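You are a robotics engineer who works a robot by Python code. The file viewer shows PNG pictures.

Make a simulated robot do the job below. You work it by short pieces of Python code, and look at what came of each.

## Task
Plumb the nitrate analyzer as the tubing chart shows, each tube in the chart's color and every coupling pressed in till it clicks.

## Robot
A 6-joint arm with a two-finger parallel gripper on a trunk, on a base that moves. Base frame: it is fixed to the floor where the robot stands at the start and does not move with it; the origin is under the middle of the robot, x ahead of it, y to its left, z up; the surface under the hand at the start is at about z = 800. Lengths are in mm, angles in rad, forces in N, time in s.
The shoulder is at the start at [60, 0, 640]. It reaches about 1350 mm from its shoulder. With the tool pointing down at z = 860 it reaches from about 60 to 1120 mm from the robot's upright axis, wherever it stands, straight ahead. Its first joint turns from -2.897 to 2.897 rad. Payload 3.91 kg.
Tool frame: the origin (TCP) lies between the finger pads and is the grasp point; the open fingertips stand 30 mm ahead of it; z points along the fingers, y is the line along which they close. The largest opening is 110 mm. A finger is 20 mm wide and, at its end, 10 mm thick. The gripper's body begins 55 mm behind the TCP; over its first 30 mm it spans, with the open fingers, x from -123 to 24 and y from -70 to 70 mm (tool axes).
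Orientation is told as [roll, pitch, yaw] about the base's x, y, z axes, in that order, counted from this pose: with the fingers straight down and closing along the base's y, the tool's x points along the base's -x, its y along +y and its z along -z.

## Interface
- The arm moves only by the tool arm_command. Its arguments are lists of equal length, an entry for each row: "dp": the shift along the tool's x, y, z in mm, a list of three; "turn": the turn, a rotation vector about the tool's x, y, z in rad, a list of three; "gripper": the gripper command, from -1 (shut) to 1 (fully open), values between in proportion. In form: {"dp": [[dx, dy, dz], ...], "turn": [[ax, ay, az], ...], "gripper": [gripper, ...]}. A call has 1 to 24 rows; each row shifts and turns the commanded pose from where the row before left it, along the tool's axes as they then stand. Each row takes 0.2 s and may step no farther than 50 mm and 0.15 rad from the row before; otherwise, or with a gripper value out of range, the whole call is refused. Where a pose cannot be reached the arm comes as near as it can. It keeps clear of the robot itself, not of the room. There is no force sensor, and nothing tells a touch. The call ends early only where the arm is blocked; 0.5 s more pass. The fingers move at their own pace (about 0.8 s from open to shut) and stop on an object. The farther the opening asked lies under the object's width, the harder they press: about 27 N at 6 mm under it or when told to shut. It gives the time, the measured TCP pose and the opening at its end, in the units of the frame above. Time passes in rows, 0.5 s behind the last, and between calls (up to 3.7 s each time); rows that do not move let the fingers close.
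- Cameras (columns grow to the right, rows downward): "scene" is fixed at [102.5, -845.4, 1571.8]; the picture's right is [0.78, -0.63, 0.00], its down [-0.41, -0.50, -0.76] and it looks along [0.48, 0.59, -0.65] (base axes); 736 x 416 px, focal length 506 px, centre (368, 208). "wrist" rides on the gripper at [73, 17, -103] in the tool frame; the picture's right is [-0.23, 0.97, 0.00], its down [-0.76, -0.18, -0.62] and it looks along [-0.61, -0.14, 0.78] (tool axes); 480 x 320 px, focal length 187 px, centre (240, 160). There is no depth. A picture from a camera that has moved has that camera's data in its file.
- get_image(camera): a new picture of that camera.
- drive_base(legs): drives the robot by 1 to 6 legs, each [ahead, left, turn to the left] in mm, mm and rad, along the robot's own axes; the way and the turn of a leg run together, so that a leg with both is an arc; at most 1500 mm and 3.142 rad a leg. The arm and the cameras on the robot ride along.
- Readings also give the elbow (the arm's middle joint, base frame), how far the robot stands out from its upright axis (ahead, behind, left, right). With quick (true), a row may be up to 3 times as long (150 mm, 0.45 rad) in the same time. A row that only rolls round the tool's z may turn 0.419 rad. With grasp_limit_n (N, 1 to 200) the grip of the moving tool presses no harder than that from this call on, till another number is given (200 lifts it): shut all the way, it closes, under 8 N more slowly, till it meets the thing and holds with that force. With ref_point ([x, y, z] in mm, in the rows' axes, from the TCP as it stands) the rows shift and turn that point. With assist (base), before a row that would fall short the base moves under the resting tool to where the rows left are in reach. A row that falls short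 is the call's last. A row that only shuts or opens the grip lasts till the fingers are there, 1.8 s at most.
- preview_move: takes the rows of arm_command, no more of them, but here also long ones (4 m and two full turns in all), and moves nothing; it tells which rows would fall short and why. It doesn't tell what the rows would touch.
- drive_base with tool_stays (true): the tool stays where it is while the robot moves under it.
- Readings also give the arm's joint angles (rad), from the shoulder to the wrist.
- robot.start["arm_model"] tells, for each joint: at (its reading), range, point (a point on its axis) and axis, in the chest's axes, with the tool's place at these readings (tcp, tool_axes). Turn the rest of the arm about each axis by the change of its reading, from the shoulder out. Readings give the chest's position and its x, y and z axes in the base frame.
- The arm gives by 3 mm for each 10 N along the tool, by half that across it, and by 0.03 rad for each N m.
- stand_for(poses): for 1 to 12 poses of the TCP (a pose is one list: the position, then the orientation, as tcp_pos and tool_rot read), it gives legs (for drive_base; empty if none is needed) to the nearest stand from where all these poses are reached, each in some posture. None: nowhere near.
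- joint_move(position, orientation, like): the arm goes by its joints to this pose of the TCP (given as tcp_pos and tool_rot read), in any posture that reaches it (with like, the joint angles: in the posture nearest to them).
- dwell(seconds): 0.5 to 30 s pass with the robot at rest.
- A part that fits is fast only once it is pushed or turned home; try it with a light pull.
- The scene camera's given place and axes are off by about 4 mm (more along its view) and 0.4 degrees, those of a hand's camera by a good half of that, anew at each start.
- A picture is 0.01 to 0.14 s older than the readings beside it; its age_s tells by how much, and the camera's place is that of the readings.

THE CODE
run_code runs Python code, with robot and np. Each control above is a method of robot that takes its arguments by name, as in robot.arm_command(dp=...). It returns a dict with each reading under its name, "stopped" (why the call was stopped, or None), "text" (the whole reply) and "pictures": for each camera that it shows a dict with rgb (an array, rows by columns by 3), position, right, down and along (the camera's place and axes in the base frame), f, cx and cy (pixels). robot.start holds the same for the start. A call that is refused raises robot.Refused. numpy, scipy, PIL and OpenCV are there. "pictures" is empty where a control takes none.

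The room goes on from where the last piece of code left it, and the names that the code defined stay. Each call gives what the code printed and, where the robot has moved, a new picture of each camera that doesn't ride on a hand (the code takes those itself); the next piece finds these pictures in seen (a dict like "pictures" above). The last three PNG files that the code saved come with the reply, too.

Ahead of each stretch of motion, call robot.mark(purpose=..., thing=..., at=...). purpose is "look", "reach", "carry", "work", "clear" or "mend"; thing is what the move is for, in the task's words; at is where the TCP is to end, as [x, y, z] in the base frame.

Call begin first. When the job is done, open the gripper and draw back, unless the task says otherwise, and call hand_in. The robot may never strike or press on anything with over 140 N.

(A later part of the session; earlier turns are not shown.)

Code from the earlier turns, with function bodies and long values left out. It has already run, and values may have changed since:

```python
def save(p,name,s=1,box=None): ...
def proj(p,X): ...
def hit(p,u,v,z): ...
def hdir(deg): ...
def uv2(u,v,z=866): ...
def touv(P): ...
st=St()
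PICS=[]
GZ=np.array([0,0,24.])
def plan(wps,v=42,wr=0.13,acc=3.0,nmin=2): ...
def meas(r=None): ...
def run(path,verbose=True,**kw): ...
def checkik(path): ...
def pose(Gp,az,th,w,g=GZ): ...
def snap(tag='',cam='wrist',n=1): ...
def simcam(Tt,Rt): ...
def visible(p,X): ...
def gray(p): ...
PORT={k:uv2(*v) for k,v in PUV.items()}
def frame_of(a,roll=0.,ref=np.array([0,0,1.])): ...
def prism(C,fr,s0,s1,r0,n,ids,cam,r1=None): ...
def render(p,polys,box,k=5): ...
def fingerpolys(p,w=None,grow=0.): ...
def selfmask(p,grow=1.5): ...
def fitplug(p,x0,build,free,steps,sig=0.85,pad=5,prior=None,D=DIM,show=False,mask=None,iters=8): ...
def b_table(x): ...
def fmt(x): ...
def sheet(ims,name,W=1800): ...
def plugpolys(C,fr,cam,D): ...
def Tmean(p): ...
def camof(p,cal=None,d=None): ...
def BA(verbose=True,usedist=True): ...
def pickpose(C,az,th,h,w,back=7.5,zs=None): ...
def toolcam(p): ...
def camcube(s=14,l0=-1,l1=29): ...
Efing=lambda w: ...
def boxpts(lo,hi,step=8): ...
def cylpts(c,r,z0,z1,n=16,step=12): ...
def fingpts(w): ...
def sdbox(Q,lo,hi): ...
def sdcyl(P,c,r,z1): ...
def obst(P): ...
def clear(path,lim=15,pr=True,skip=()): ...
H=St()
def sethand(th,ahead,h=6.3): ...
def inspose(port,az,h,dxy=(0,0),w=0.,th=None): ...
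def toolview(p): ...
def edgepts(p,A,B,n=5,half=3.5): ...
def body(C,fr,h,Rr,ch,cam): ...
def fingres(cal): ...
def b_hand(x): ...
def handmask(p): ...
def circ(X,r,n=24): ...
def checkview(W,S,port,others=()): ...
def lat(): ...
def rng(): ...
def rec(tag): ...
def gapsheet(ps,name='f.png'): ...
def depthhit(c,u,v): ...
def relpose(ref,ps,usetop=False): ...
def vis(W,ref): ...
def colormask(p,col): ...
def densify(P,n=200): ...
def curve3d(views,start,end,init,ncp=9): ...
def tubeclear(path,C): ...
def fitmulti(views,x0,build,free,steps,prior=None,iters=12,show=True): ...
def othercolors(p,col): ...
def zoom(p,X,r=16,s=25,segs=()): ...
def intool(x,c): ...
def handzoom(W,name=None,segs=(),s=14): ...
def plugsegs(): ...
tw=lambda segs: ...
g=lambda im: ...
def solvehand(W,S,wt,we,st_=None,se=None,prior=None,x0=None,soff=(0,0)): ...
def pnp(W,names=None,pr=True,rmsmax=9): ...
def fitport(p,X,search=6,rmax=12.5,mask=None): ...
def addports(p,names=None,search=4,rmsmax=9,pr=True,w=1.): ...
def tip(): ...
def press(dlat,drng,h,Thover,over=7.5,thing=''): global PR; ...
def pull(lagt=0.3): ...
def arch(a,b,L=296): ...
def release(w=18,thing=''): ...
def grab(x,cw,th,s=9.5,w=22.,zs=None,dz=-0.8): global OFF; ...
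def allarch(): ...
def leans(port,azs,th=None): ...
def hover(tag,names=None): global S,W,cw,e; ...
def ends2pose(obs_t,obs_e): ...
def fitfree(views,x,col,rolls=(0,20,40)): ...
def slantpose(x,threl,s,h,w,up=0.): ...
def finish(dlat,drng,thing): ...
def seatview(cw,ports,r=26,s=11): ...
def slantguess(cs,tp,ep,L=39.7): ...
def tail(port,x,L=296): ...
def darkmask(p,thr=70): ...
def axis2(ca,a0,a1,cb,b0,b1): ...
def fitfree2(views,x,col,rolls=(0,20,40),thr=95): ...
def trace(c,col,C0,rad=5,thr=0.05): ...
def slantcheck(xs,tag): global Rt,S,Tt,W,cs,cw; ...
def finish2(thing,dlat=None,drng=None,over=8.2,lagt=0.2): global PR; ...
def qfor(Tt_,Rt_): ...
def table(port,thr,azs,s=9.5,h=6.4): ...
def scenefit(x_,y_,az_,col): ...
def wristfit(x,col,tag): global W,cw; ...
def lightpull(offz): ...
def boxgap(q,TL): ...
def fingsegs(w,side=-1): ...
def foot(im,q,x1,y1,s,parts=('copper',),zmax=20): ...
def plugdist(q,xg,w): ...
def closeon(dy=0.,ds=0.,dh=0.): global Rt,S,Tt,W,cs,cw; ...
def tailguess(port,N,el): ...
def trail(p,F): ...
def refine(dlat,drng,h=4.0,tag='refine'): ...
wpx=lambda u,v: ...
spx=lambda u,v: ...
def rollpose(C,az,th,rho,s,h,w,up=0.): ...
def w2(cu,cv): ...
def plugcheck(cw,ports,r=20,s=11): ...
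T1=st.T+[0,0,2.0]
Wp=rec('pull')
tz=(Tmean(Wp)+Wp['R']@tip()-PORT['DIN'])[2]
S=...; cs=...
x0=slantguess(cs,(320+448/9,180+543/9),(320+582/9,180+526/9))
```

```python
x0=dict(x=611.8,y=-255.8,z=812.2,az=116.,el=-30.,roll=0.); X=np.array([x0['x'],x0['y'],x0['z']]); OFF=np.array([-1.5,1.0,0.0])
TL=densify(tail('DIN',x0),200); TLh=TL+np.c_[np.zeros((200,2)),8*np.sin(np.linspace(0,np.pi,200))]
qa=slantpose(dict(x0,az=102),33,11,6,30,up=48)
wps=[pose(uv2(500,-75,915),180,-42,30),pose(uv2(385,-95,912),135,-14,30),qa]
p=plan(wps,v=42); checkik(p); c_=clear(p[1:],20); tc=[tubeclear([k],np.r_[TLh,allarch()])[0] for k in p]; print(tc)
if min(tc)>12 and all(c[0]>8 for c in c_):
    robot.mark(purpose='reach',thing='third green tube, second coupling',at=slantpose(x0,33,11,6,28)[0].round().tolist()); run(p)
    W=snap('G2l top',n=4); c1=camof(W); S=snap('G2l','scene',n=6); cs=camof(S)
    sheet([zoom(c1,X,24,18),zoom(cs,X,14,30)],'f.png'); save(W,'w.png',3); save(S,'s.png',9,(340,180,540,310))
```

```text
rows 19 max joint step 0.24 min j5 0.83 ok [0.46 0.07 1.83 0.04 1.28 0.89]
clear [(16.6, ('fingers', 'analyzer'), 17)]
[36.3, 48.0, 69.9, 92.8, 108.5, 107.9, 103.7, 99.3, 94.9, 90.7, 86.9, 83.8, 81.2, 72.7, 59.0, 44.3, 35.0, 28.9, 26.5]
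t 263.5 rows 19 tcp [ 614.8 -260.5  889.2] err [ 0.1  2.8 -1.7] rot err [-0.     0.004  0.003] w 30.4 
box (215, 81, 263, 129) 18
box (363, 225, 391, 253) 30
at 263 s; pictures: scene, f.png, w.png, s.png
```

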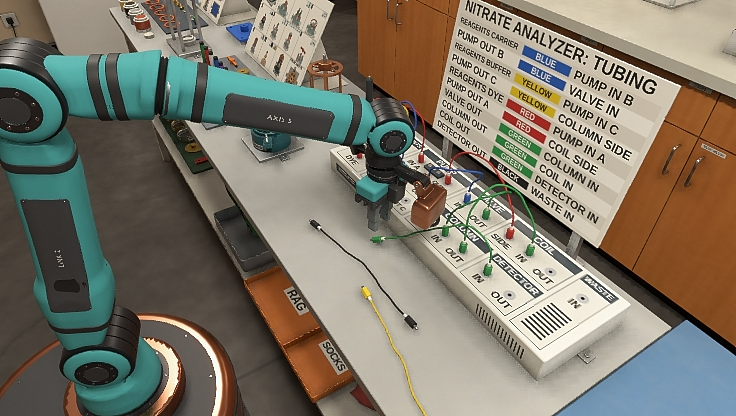

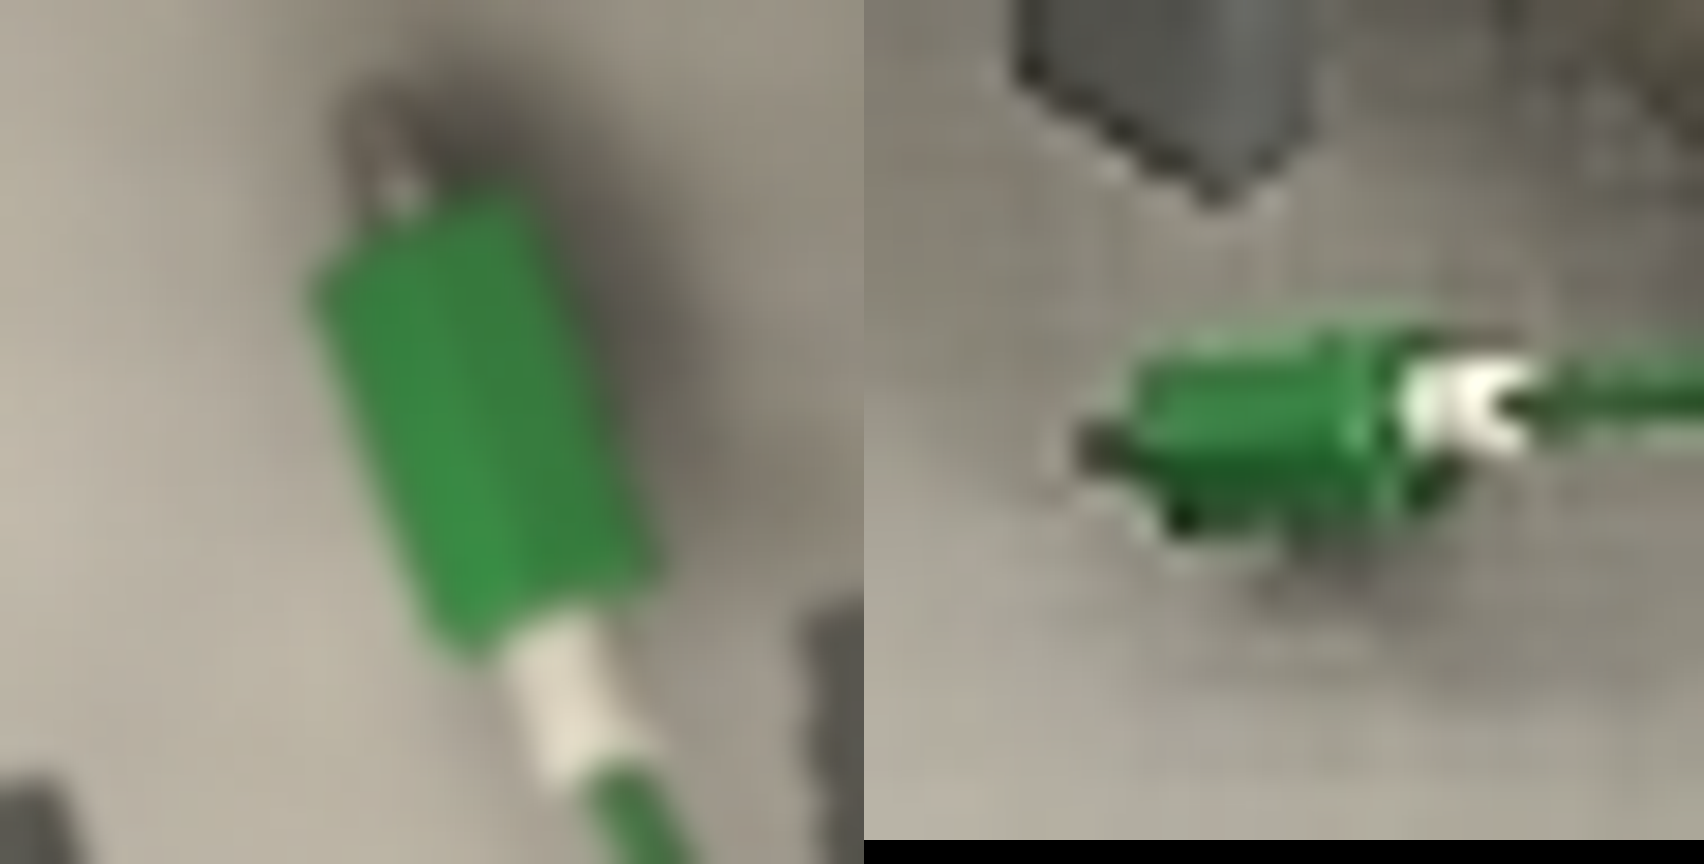

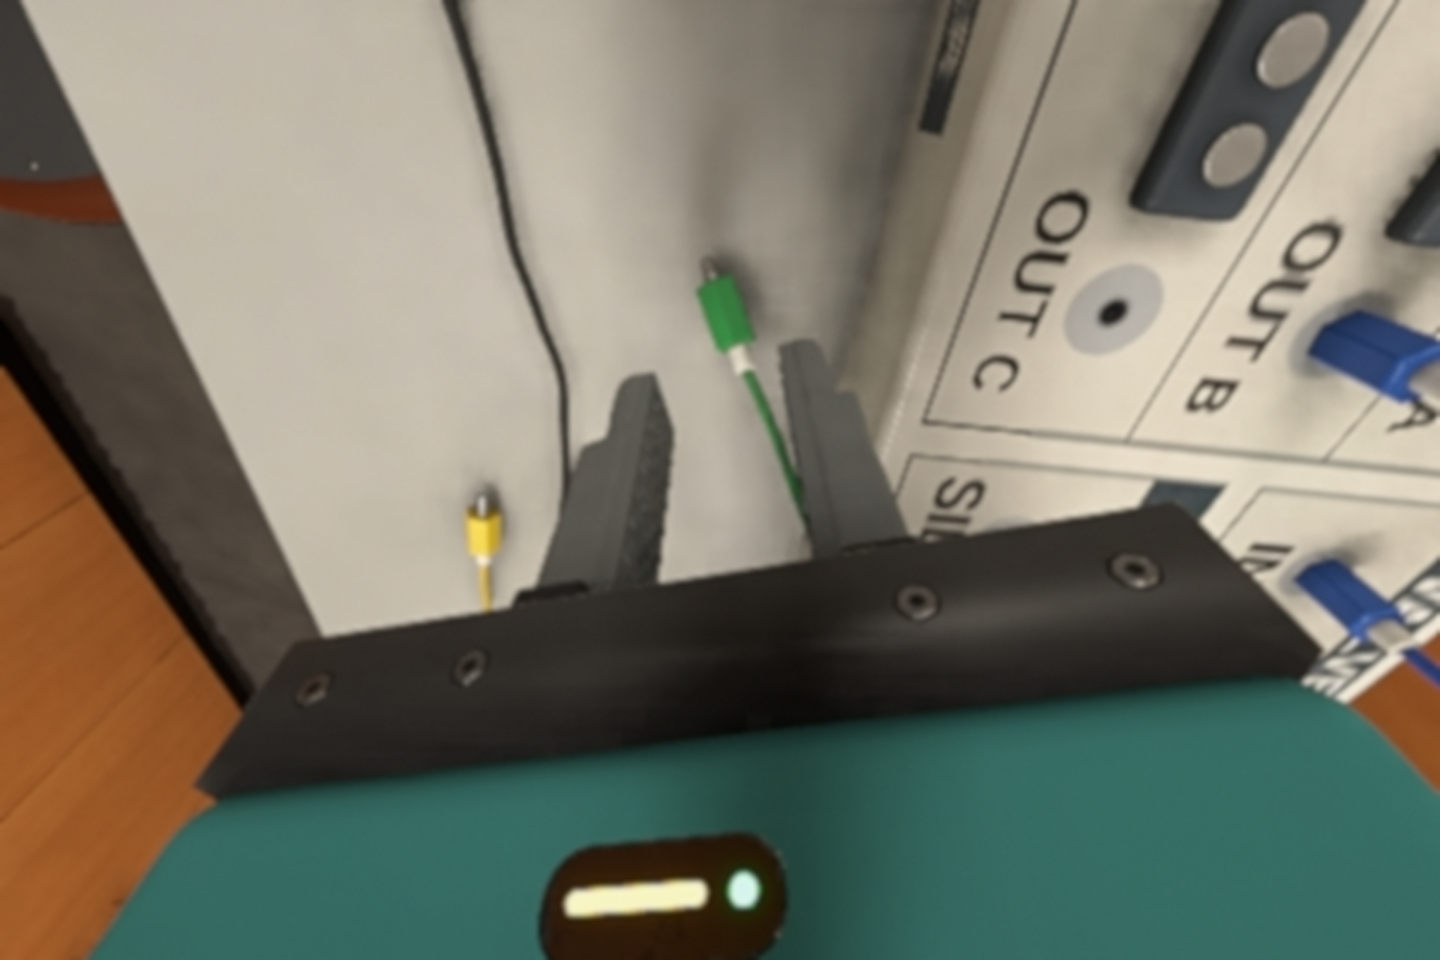

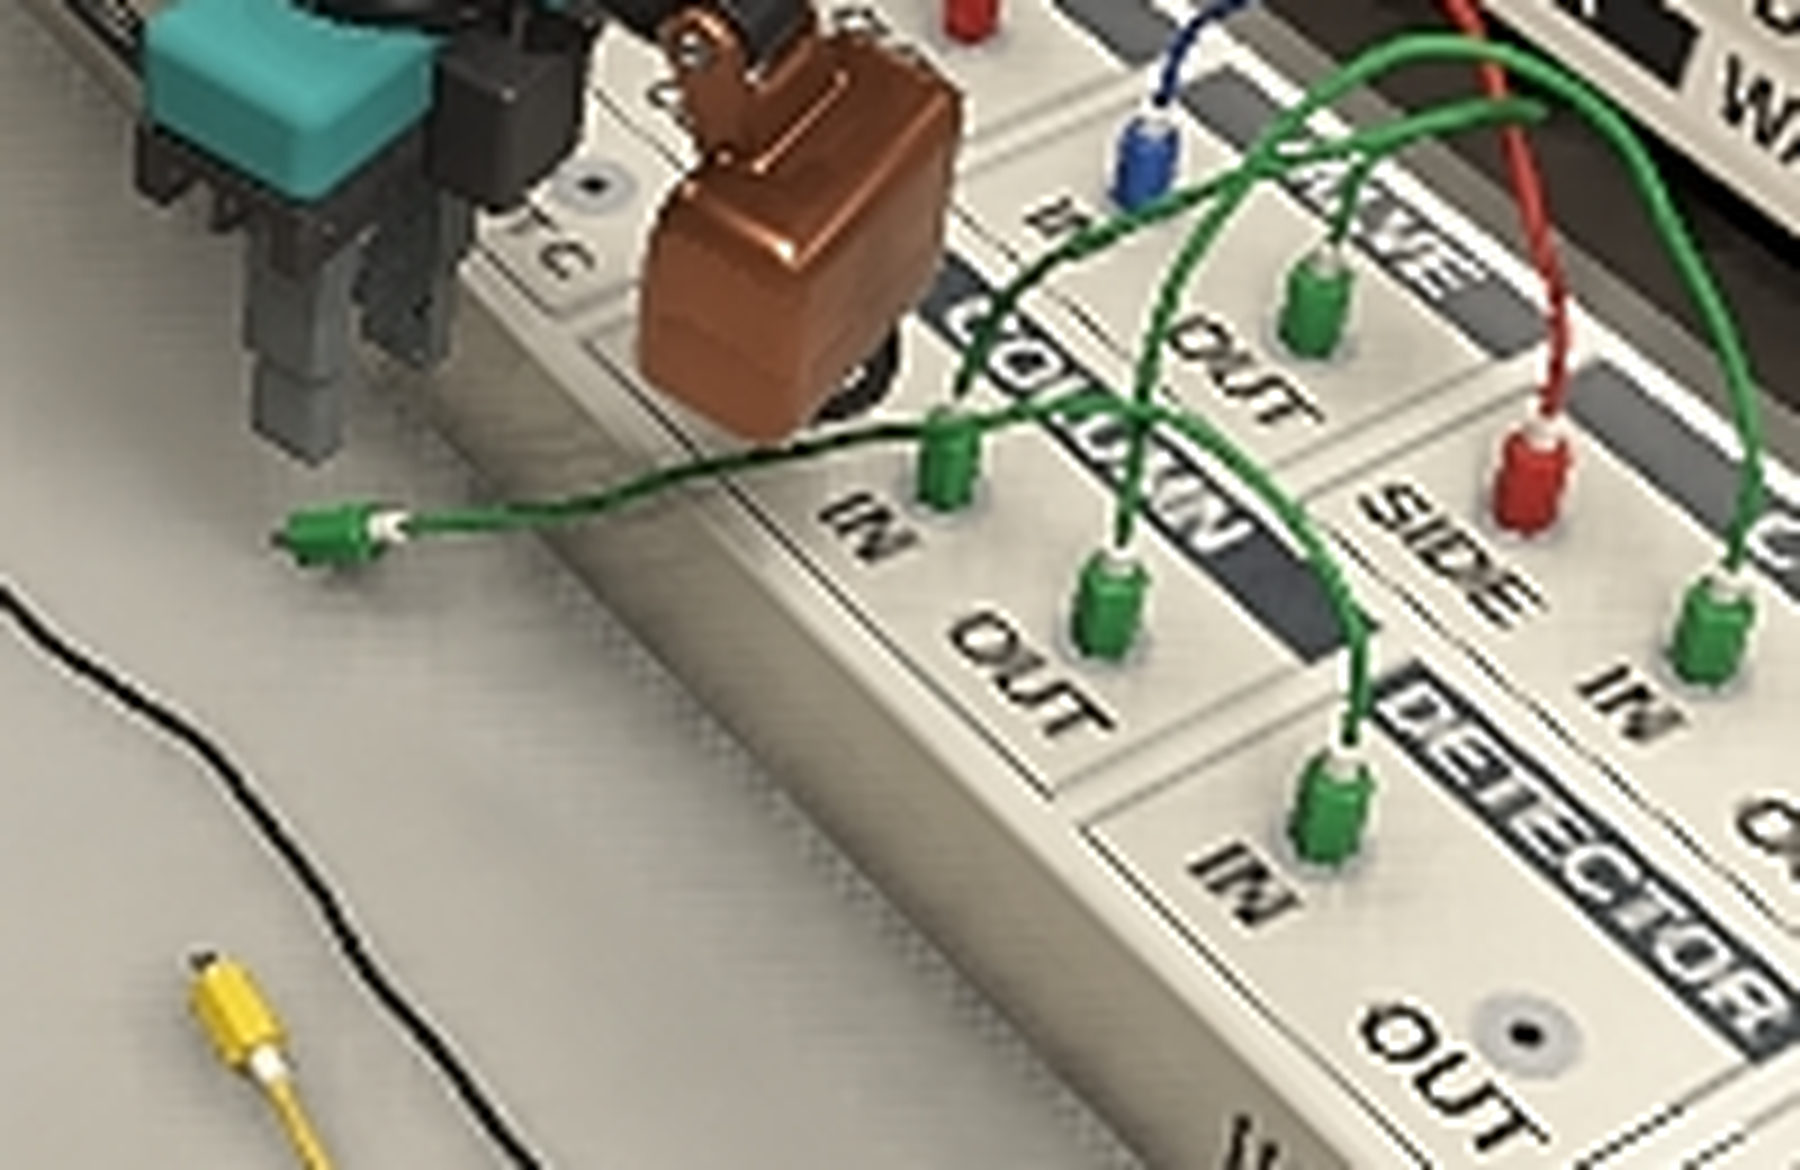

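```python
wpx=lambda u,v:(215+u/18,81+v/18); spx=lambda u,v:(363+(u-864)/30,225+v/30)
x=ends2pose([(c1,*wpx(358,85)),(cs,*spx(1080,450))],[(c1,*wpx(605,765)),(cs,*spx(1510,405))])
print(np.round(axis2(c1,wpx(415,228),wpx(555,612),cs,spx(1160,445),spx(1410,418)),1))
xf=fitfree2([c1,cs],x,'green',rolls=(0,30),thr=0)
xs={k:0.6*x[k]+0.4*xf[k] for k in ('x','y','z','az','el')}; xs['roll']=0.; print(fmt(xs))
Cc,fr,_=b_table(xs); TL=densify(tail('DIN',xs),200)
sp=np.array([(420,524),(500,519),(580,508),(660,480),(740,457),(830,437),(900,430),(1000,415),(1090,402),(1160,413),(1230,455),(1300,520),(1345,590),(1362,650),(1355,720)])/9+[340,180]
wp=np.array([(750,380),(768,420),(785,460),(800,497)])/3
Wprev=[p_ for p_ in PICS if p_['tag']=='DIN after'][-1]; save(Wprev,'w.png',3)
TL=curve3d([(cs,sp),(c1,wp)],PORT['DIN']+[0,0,31],Cc-fr[0]*19.7,TL); print(np.c_[touv(TL),TL[:,2]][::30].round())
for da in (0,-10,-16,-21):
    for thr in (28,35):
        q=slantpose(dict(xs,az=xs['az']+da),thr,11,6,28); Q=(TL-(q[0]+OFF))@q[1]; k=[np.argmin(np.abs(Q[150:,0]-x_))+150 for x_ in (-84,-104,-124)]
        print(da,thr,Q[k][:,1:].round().tolist(),tubeclear([q],TL[:-25])[:2],[(c[0],c[1][0][:3]+c[1][1][:3]) for c in clear([q],18,pr=False)],tubeclear([q],allarch())[0])
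```

```text
ends [ 606.9 -239.   801.3] [ 620.4 -270.3  821.3] len 39.5 [[-0.4, -0.3], [0.2, -0.1], [-0.3, -0.2], [0.1, -0.1]] {'x': 613.74, 'y': -254.75, 'z': 811.38, 'az': 113.36, 'el': -30.4, 'roll': 0.0}
[113.4 -30.5]
{'x': 614.68, 'y': -255.95, 'z': 810.95, 'az': 110.84, 'el': -32.4, 'roll': -23.45, 'rms': [8.39, 23.25], 'sd': [0.11, 0.15, 0.25, 0.42, 0.82, 2.95]}
{'x': 614.6, 'y': -256.04, 'z': 810.96, 'az': 111.17, 'el': -32.87, 'roll': 37.06, 'rms': [8.36, 22.88], 'sd': [0.11, 0.15, 0.26, 0.44, 0.82, 2.58]}
{'x': 614.08, 'y': -255.27, 'z': 811.21, 'az': 112.48, 'el': -31.39, 'roll': 0.0}
len 293.0 rms 0.2
[[505.  52. 891.]
 [493.  58. 918.]
 [467.  57. 931.]
 [438.  53. 929.]
 [413.  46. 916.]
 [392.  34. 899.]
 [371.  21. 884.]
 [352.   7. 868.]
 [333.  -7. 850.]
 [313. -20. 834.]]
0 28 [[6.0, -18.0], [9.0, -31.0], [10.0, -41.0]] (6.6, 'copper') [(10.6, 'fintab'), (12.1, 'finana'), (14.7, 'copplu')] 20.2
0 35 [[7.0, -32.0], [10.0, -48.0], [11.0, -61.0]] (3.1, 'copper') [(-0.4, 'copplu'), (10.1, 'finana'), (11.8, 'fintab')] 8.7
-10 28 [[21.0, -19.0], [28.0, -33.0], [32.0, -43.0]] (12.6, 'copper') [(10.6, 'fintab'), (11.8, 'finana'), (17.3, 'copplu')] 23.1
-10 35 [[24.0, -34.0], [30.0, -50.0], [34.0, -64.0]] (3.0, 'copper') [(10.5, 'finana'), (10.6, 'copplu'), (11.8, 'fintab')] 19.6
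-16 28 [[31.0, -22.0], [40.0, -35.0], [46.0, -46.0]] (14.1, 'copper') [(10.6, 'fintab'), (12.1, 'finana')] 33.3
-16 35 [[35.0, -37.0], [43.0, -52.0], [48.0, -64.0]] (7.4, 'copper') [(11.2, 'finana'), (11.8, 'fintab')] 32.7
-21 28 [[40.0, -24.0], [50.0, -38.0], [58.0, -49.0]] (21.8, 'copper') [(10.6, 'fintab'), (12.6, 'finana')] 43.2
-21 35 [[44.0, -39.0], [54.0, -55.0], [59.0, -64.0]] (15.5, 'copper') [(11.8, 'fintab'), (12.0, 'finana')] 43.0
at 263 s; pictures: f.png, w.png
```

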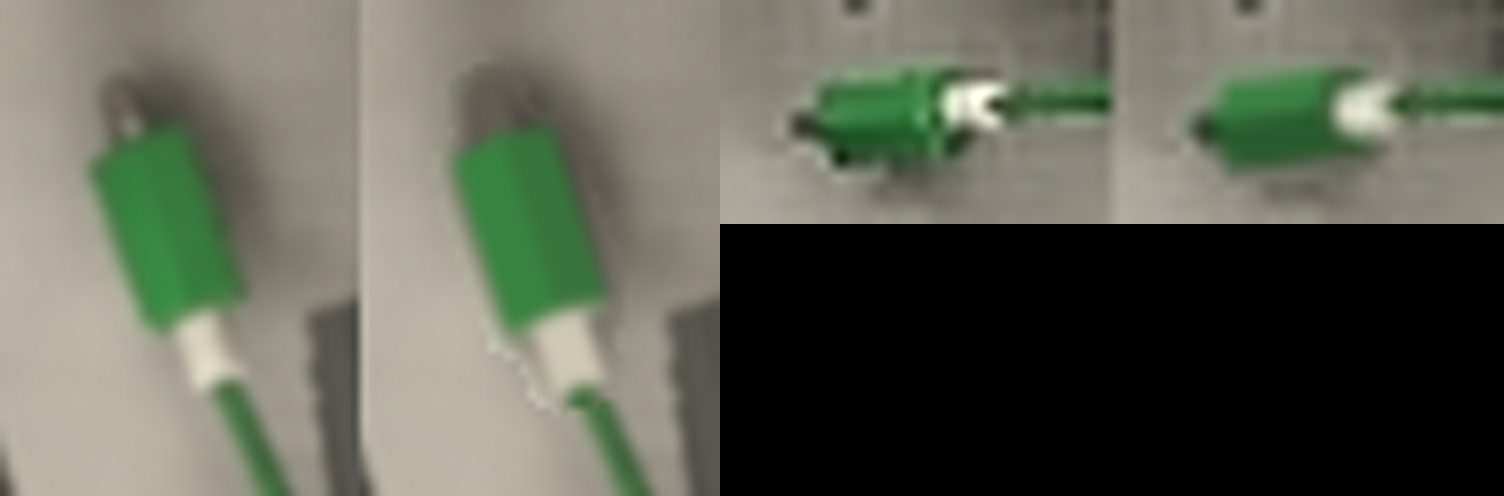

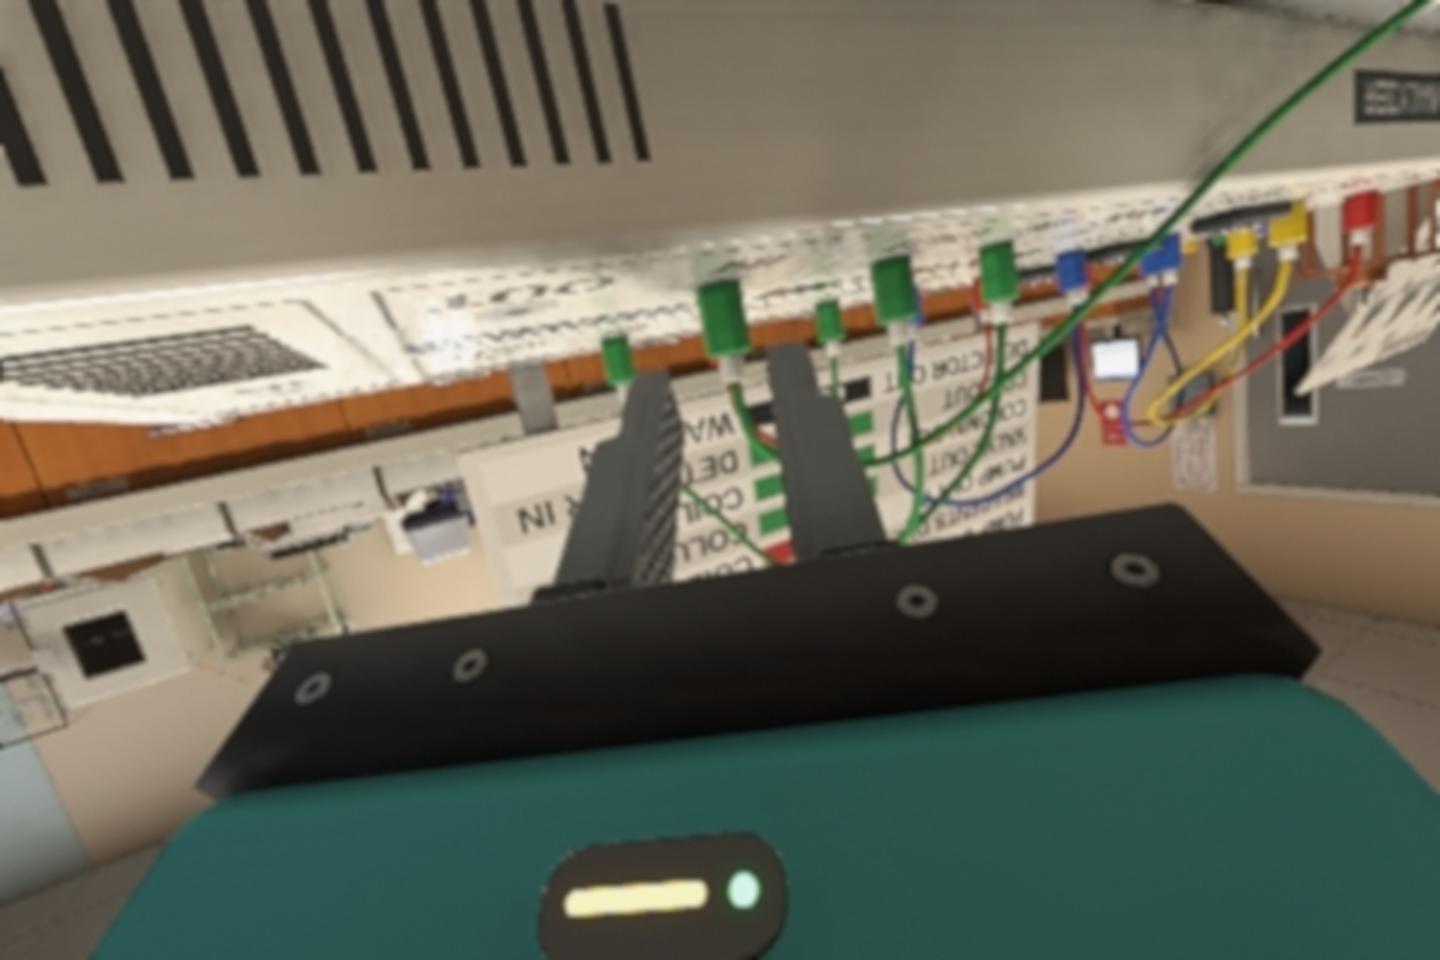

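```python
wq=np.array([(738,395),(748,425),(770,450),(880,458),(940,432),(1000,385),(1060,330),(1120,272),(1180,212),(1240,148),(1300,92),(1360,45),(1415,5)])/3
TL=curve3d([(cs,sp),(c1,wp),(camof(Wprev),wq)],PORT['DIN']+[0,0,31],Cc-fr[0]*19.7,TL,ncp=11); print(np.c_[touv(TL),TL[:,2]][::30].round())
for da in (0,-10,-16,-21,-25):
    for thr in (29,35):
        q=slantpose(dict(xs,az=xs['az']+da),thr,11,6,28); Q=(TL-(q[0]+OFF))@q[1]; k=[np.argmin(np.abs(Q[150:,0]-x_))+150 for x_ in (-84,-104,-124)]
        print(da,thr,Q[k][:,1:].round().tolist(),tubeclear([q],TL[:-25])[:2],[(c[0],c[1][0][:3]+c[1][1][:3]) for c in clear([q],18,pr=False)],tubeclear([q],allarch())[0])
```

```text
len 290.0 rms 0.18
[[505.  52. 891.]
 [492.  60. 916.]
 [465.  59. 927.]
 [437.  53. 929.]
 [413.  41. 917.]
 [392.  28. 901.]
 [371.  18. 885.]
 [351.   6. 868.]
 [333.  -7. 849.]
 [313. -20. 833.]]
0 29 [[6.0, -20.0], [7.0, -34.0], [7.0, -47.0]] (1.8, 'copper') [(11.0, 'fintab'), (12.0, 'finana'), (12.3, 'copplu')] 18.3
0 35 [[7.0, -33.0], [7.0, -49.0], [6.0, -65.0]] (0.9, 'copper') [(-0.4, 'copplu'), (10.1, 'finana'), (11.8, 'fintab')] 8.7
-10 29 [[22.0, -22.0], [26.0, -36.0], [28.0, -49.0]] (7.4, 'copper') [(11.0, 'fintab'), (11.7, 'finana'), (15.6, 'copplu')] 22.1
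-10 35 [[23.0, -35.0], [27.0, -52.0], [29.0, -67.0]] (0.9, 'copper') [(10.5, 'finana'), (10.6, 'copplu'), (11.8, 'fintab')] 19.6
-16 29 [[31.0, -24.0], [37.0, -38.0], [42.0, -51.0]] (7.5, 'copper') [(11.0, 'fintab'), (12.0, 'finana')] 33.0
-16 35 [[34.0, -37.0], [39.0, -54.0], [43.0, -67.0]] (3.5, 'copper') [(11.2, 'finana'), (11.8, 'fintab')] 32.7
-21 29 [[40.0, -27.0], [47.0, -41.0], [53.0, -54.0]] (16.2, 'copper') [(11.0, 'fintab'), (12.5, 'finana')] 43.3
-21 35 [[43.0, -40.0], [50.0, -57.0], [54.0, -66.0]] (12.4, 'copper') [(11.8, 'fintab'), (12.0, 'finana')] 43.0
-25 29 [[47.0, -29.0], [56.0, -44.0], [62.0, -55.0]] (22.6, 'fingers') [(11.0, 'fintab'), (13.1, 'finana')] 51.1
-25 35 [[51.0, -43.0], [59.0, -60.0], [62.0, -66.0]] (18.8, 'copper') [(11.8, 'fintab'), (12.8, 'finana')] 50.9
at 263 s; pictures: none, as the robot has not moved
```

```python
OFF=np.array([-0.8,2.0,-1.0]); xh=dict(xs,az=xs['az']-21,el=-33.2)
qb=slantpose(xh,35,11.5,6.3,29); qa=slantpose(xh,35,11.5,6.3,29,up=22)
p=plan([qa,qb],v=14,wr=0.07); checkik(p); c_=clear(p,14); tcs=[tubeclear([k],TL[:-25])[0] for k in p]; print(tcs)
if min(tcs)>6 and all(c[0]>6 for c in c_): run(p); slantcheck(xs,'G2l at'); save(S,'s.png',9,(340,180,540,310))
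```

```text
rows 7 max joint step 0.07 min j5 1.17 ok [0.45 0.09 1.9  0.03 1.17 1.08]
clear [(11.6, ('fingers', 'analyzer'), 4), (12.2, ('fingers', 'table'), 6)]
[31.8, 29.7, 27.4, 22.5, 18.1, 14.9, 13.6]
t 265.2 rows 7 tcp [ 613.9 -259.4  843.5] err [-1.1  1.9 -0. ] rot err [0.003 0.002 0.003] w 29.1 
box (363, 225, 391, 253) 30
{'s': 11.94, 'h': 5.96, 'y': 0.7, 'th': 35.11, 'yaw': -17.33}
at 265 s; pictures: scene, f.png, s.png
```

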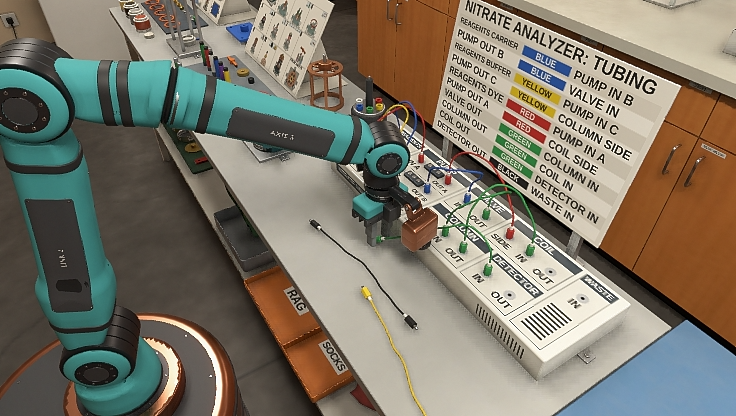

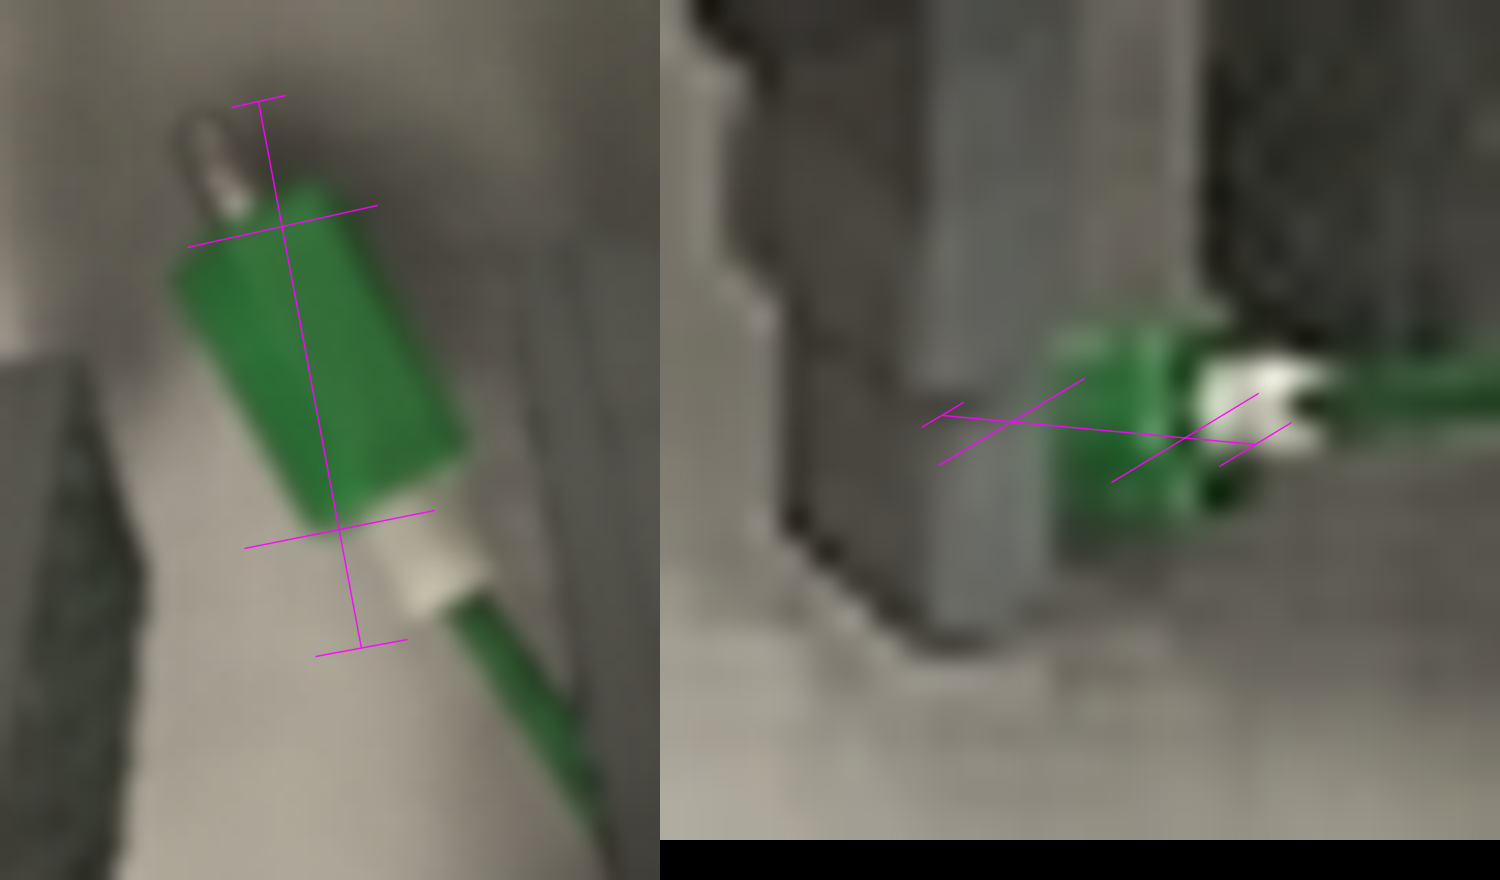

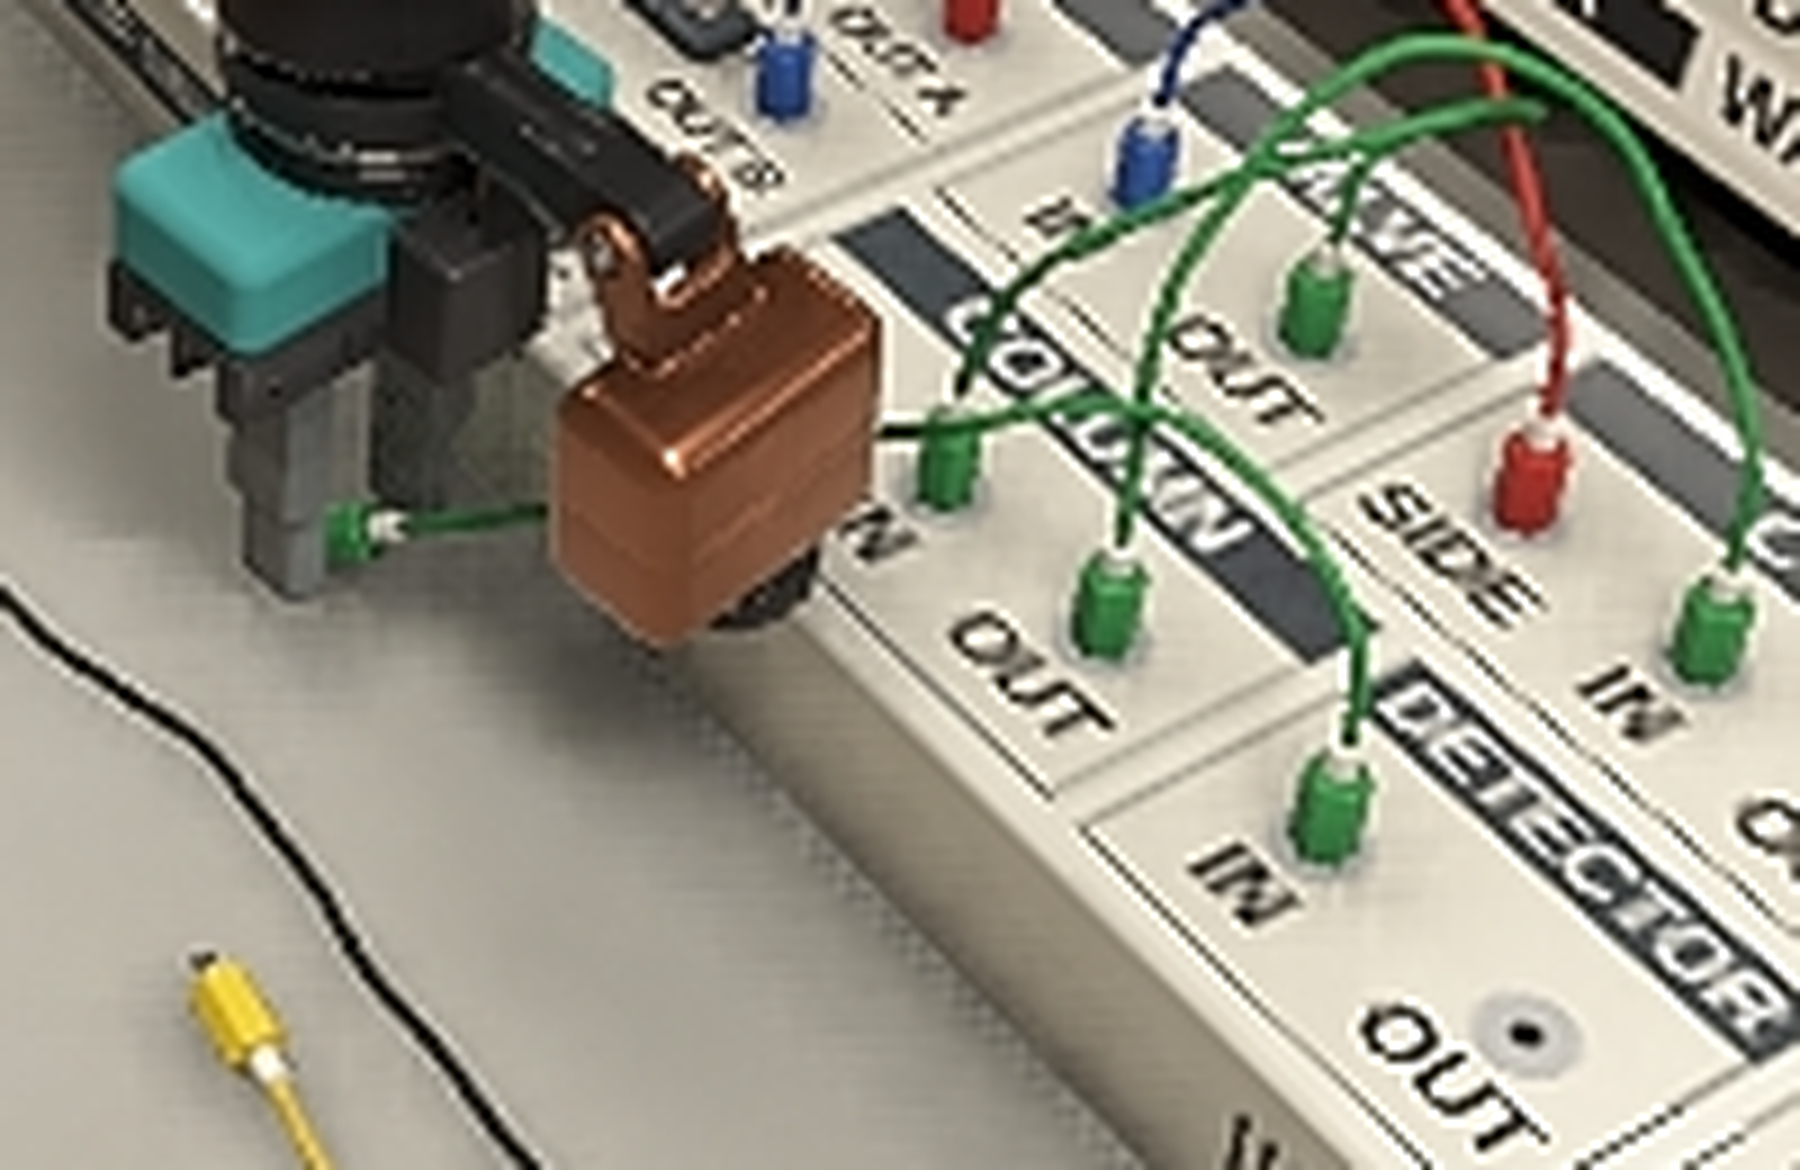

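```python
sethand(35,11,6.8); closeon(dy=1.5,ds=2.0,dh=-1.0); save(S,'s.png',9,(340,180,540,310))
```

```text
width 11.7
box (363, 225, 391, 253) 30
at 266 s; pictures: scene, f.png, s.png
```

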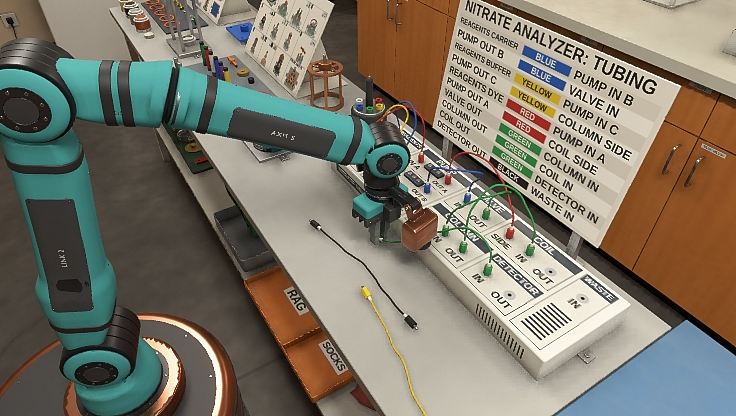

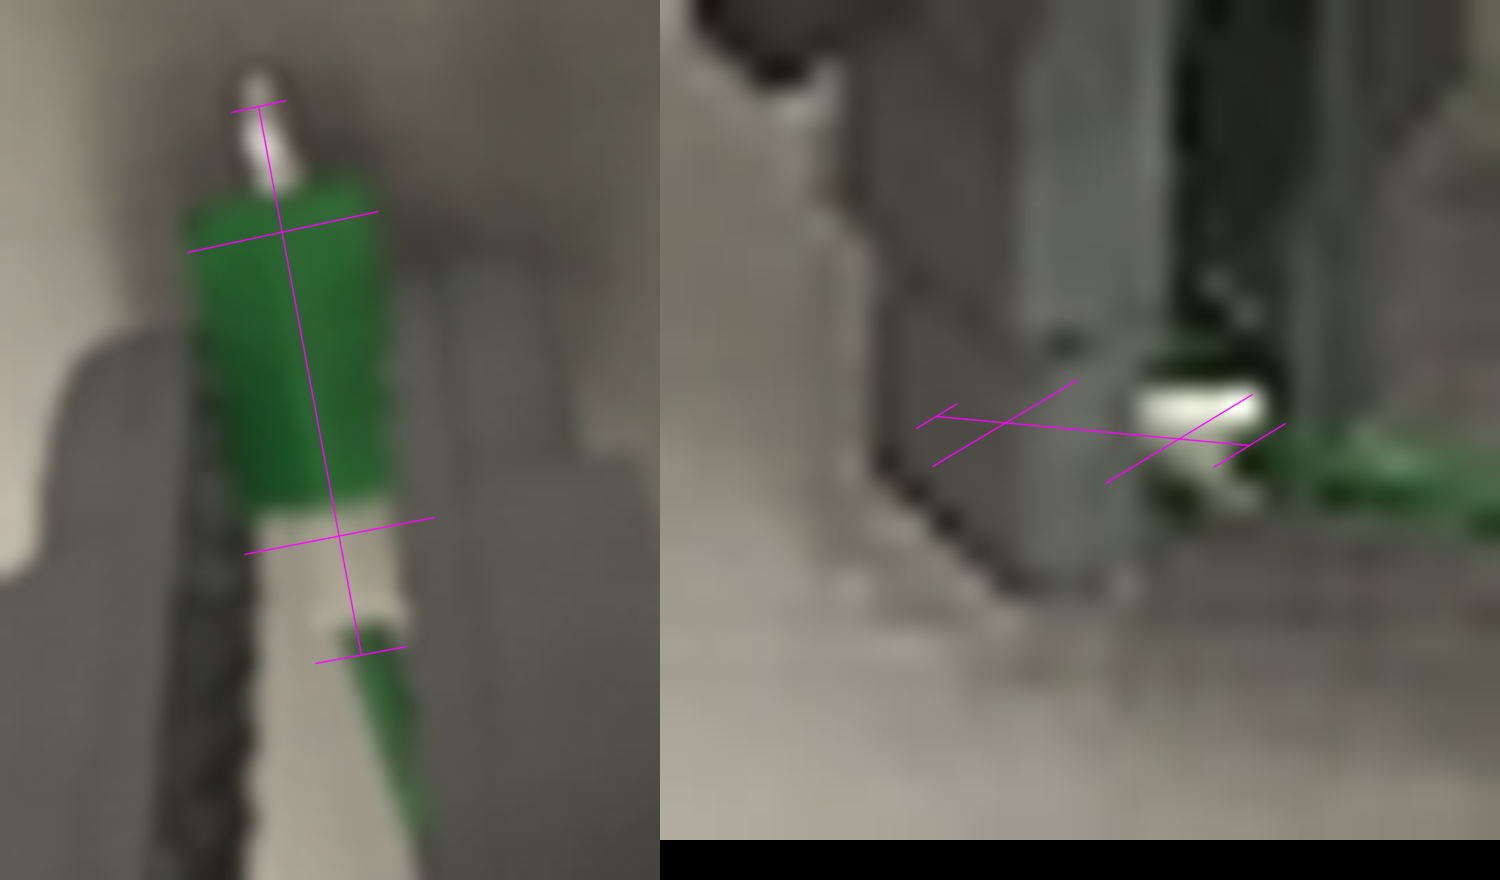

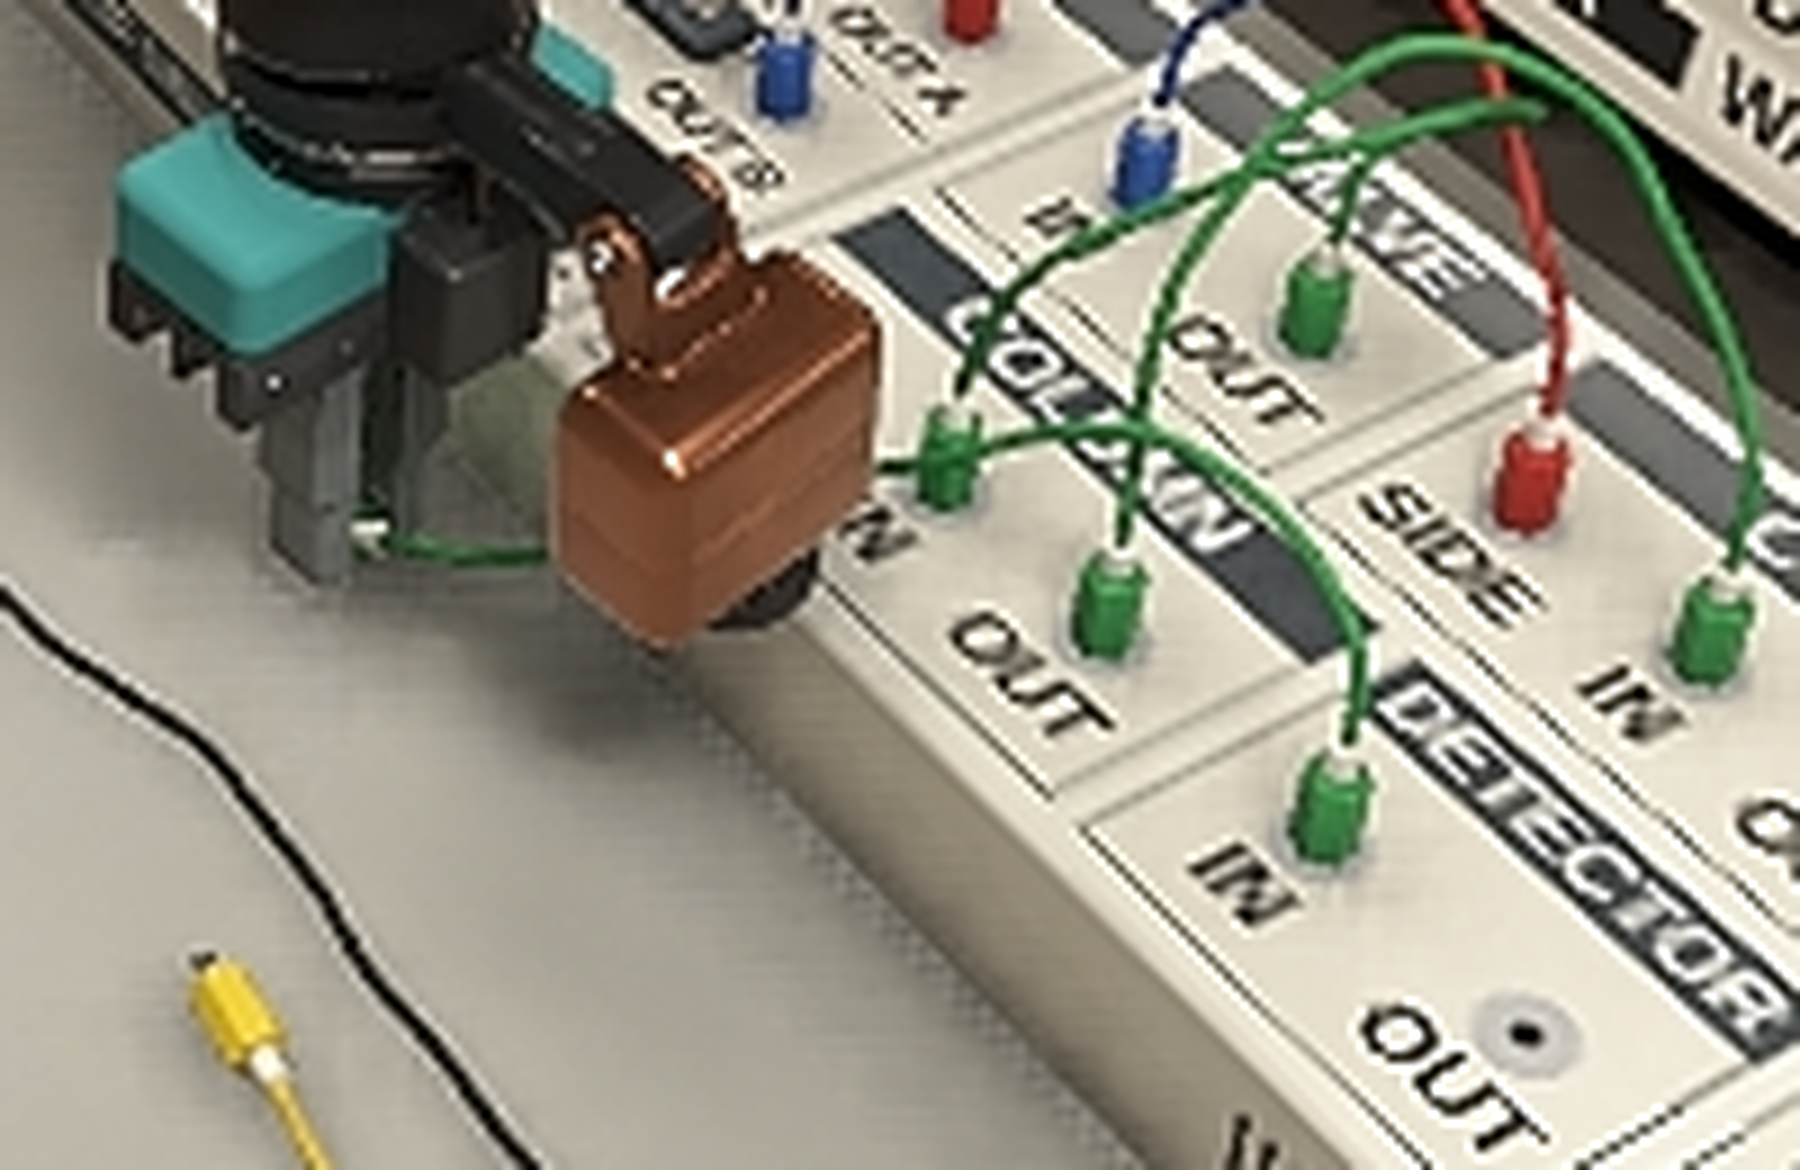

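```python
sethand(35,13.4,6.3); H.y=1.1; H.port='KOUT'
G=st.T+st.R@GZ
wps=[pose(G+[-16,-8,45],98,0,0),pose(uv2(385,-112,895),134,-18,0)]
p=plan(wps,v=36); checkik(p); c_=clear(p[1:],20); tc=[tubeclear([k],allarch())[0] for k in p]; print(tc)
if min(tc)>10 and all(c[0]>8 for c in c_):
    robot.mark(purpose='carry',thing='green tube to COIL OUT',at=inspose('KOUT',212,10)[0].round().tolist()); run(p)
    W=snap('G2l mid',n=4); S=snap('G2l mid','scene',n=12); cs=camof(S); cw=camof(W); Tt,Rt=cw['T'],cw['R']
    sheet([g(zoom(cs,Tt+Rt@H.c,14,30,tw(plugsegs()+fingsegs(11.7)))),g(zoom(cs,Tt+Rt@H.c,14,30)),handzoom(W,None,plugsegs(),11)],'f.png',1700)
```

```text
rows 9 max joint step 0.14 min j5 0.96 ok [ 0.62 -0.1   1.98 -0.07  0.96  0.21]
clear []
[42.3, 44.5, 50.7, 58.9, 68.4, 78.6, 88.6, 94.8, 97.3]
t 268.3 rows 9 tcp [ 527.  -346.8  917.6] err [-0.5  1.8 -0.2] rot err [ 0.005  0.004 -0.006] w 11.7 
box (362, 243, 390, 271) 30
box (362, 243, 390, 271) 30
at 268 s; pictures: scene, f.png
```

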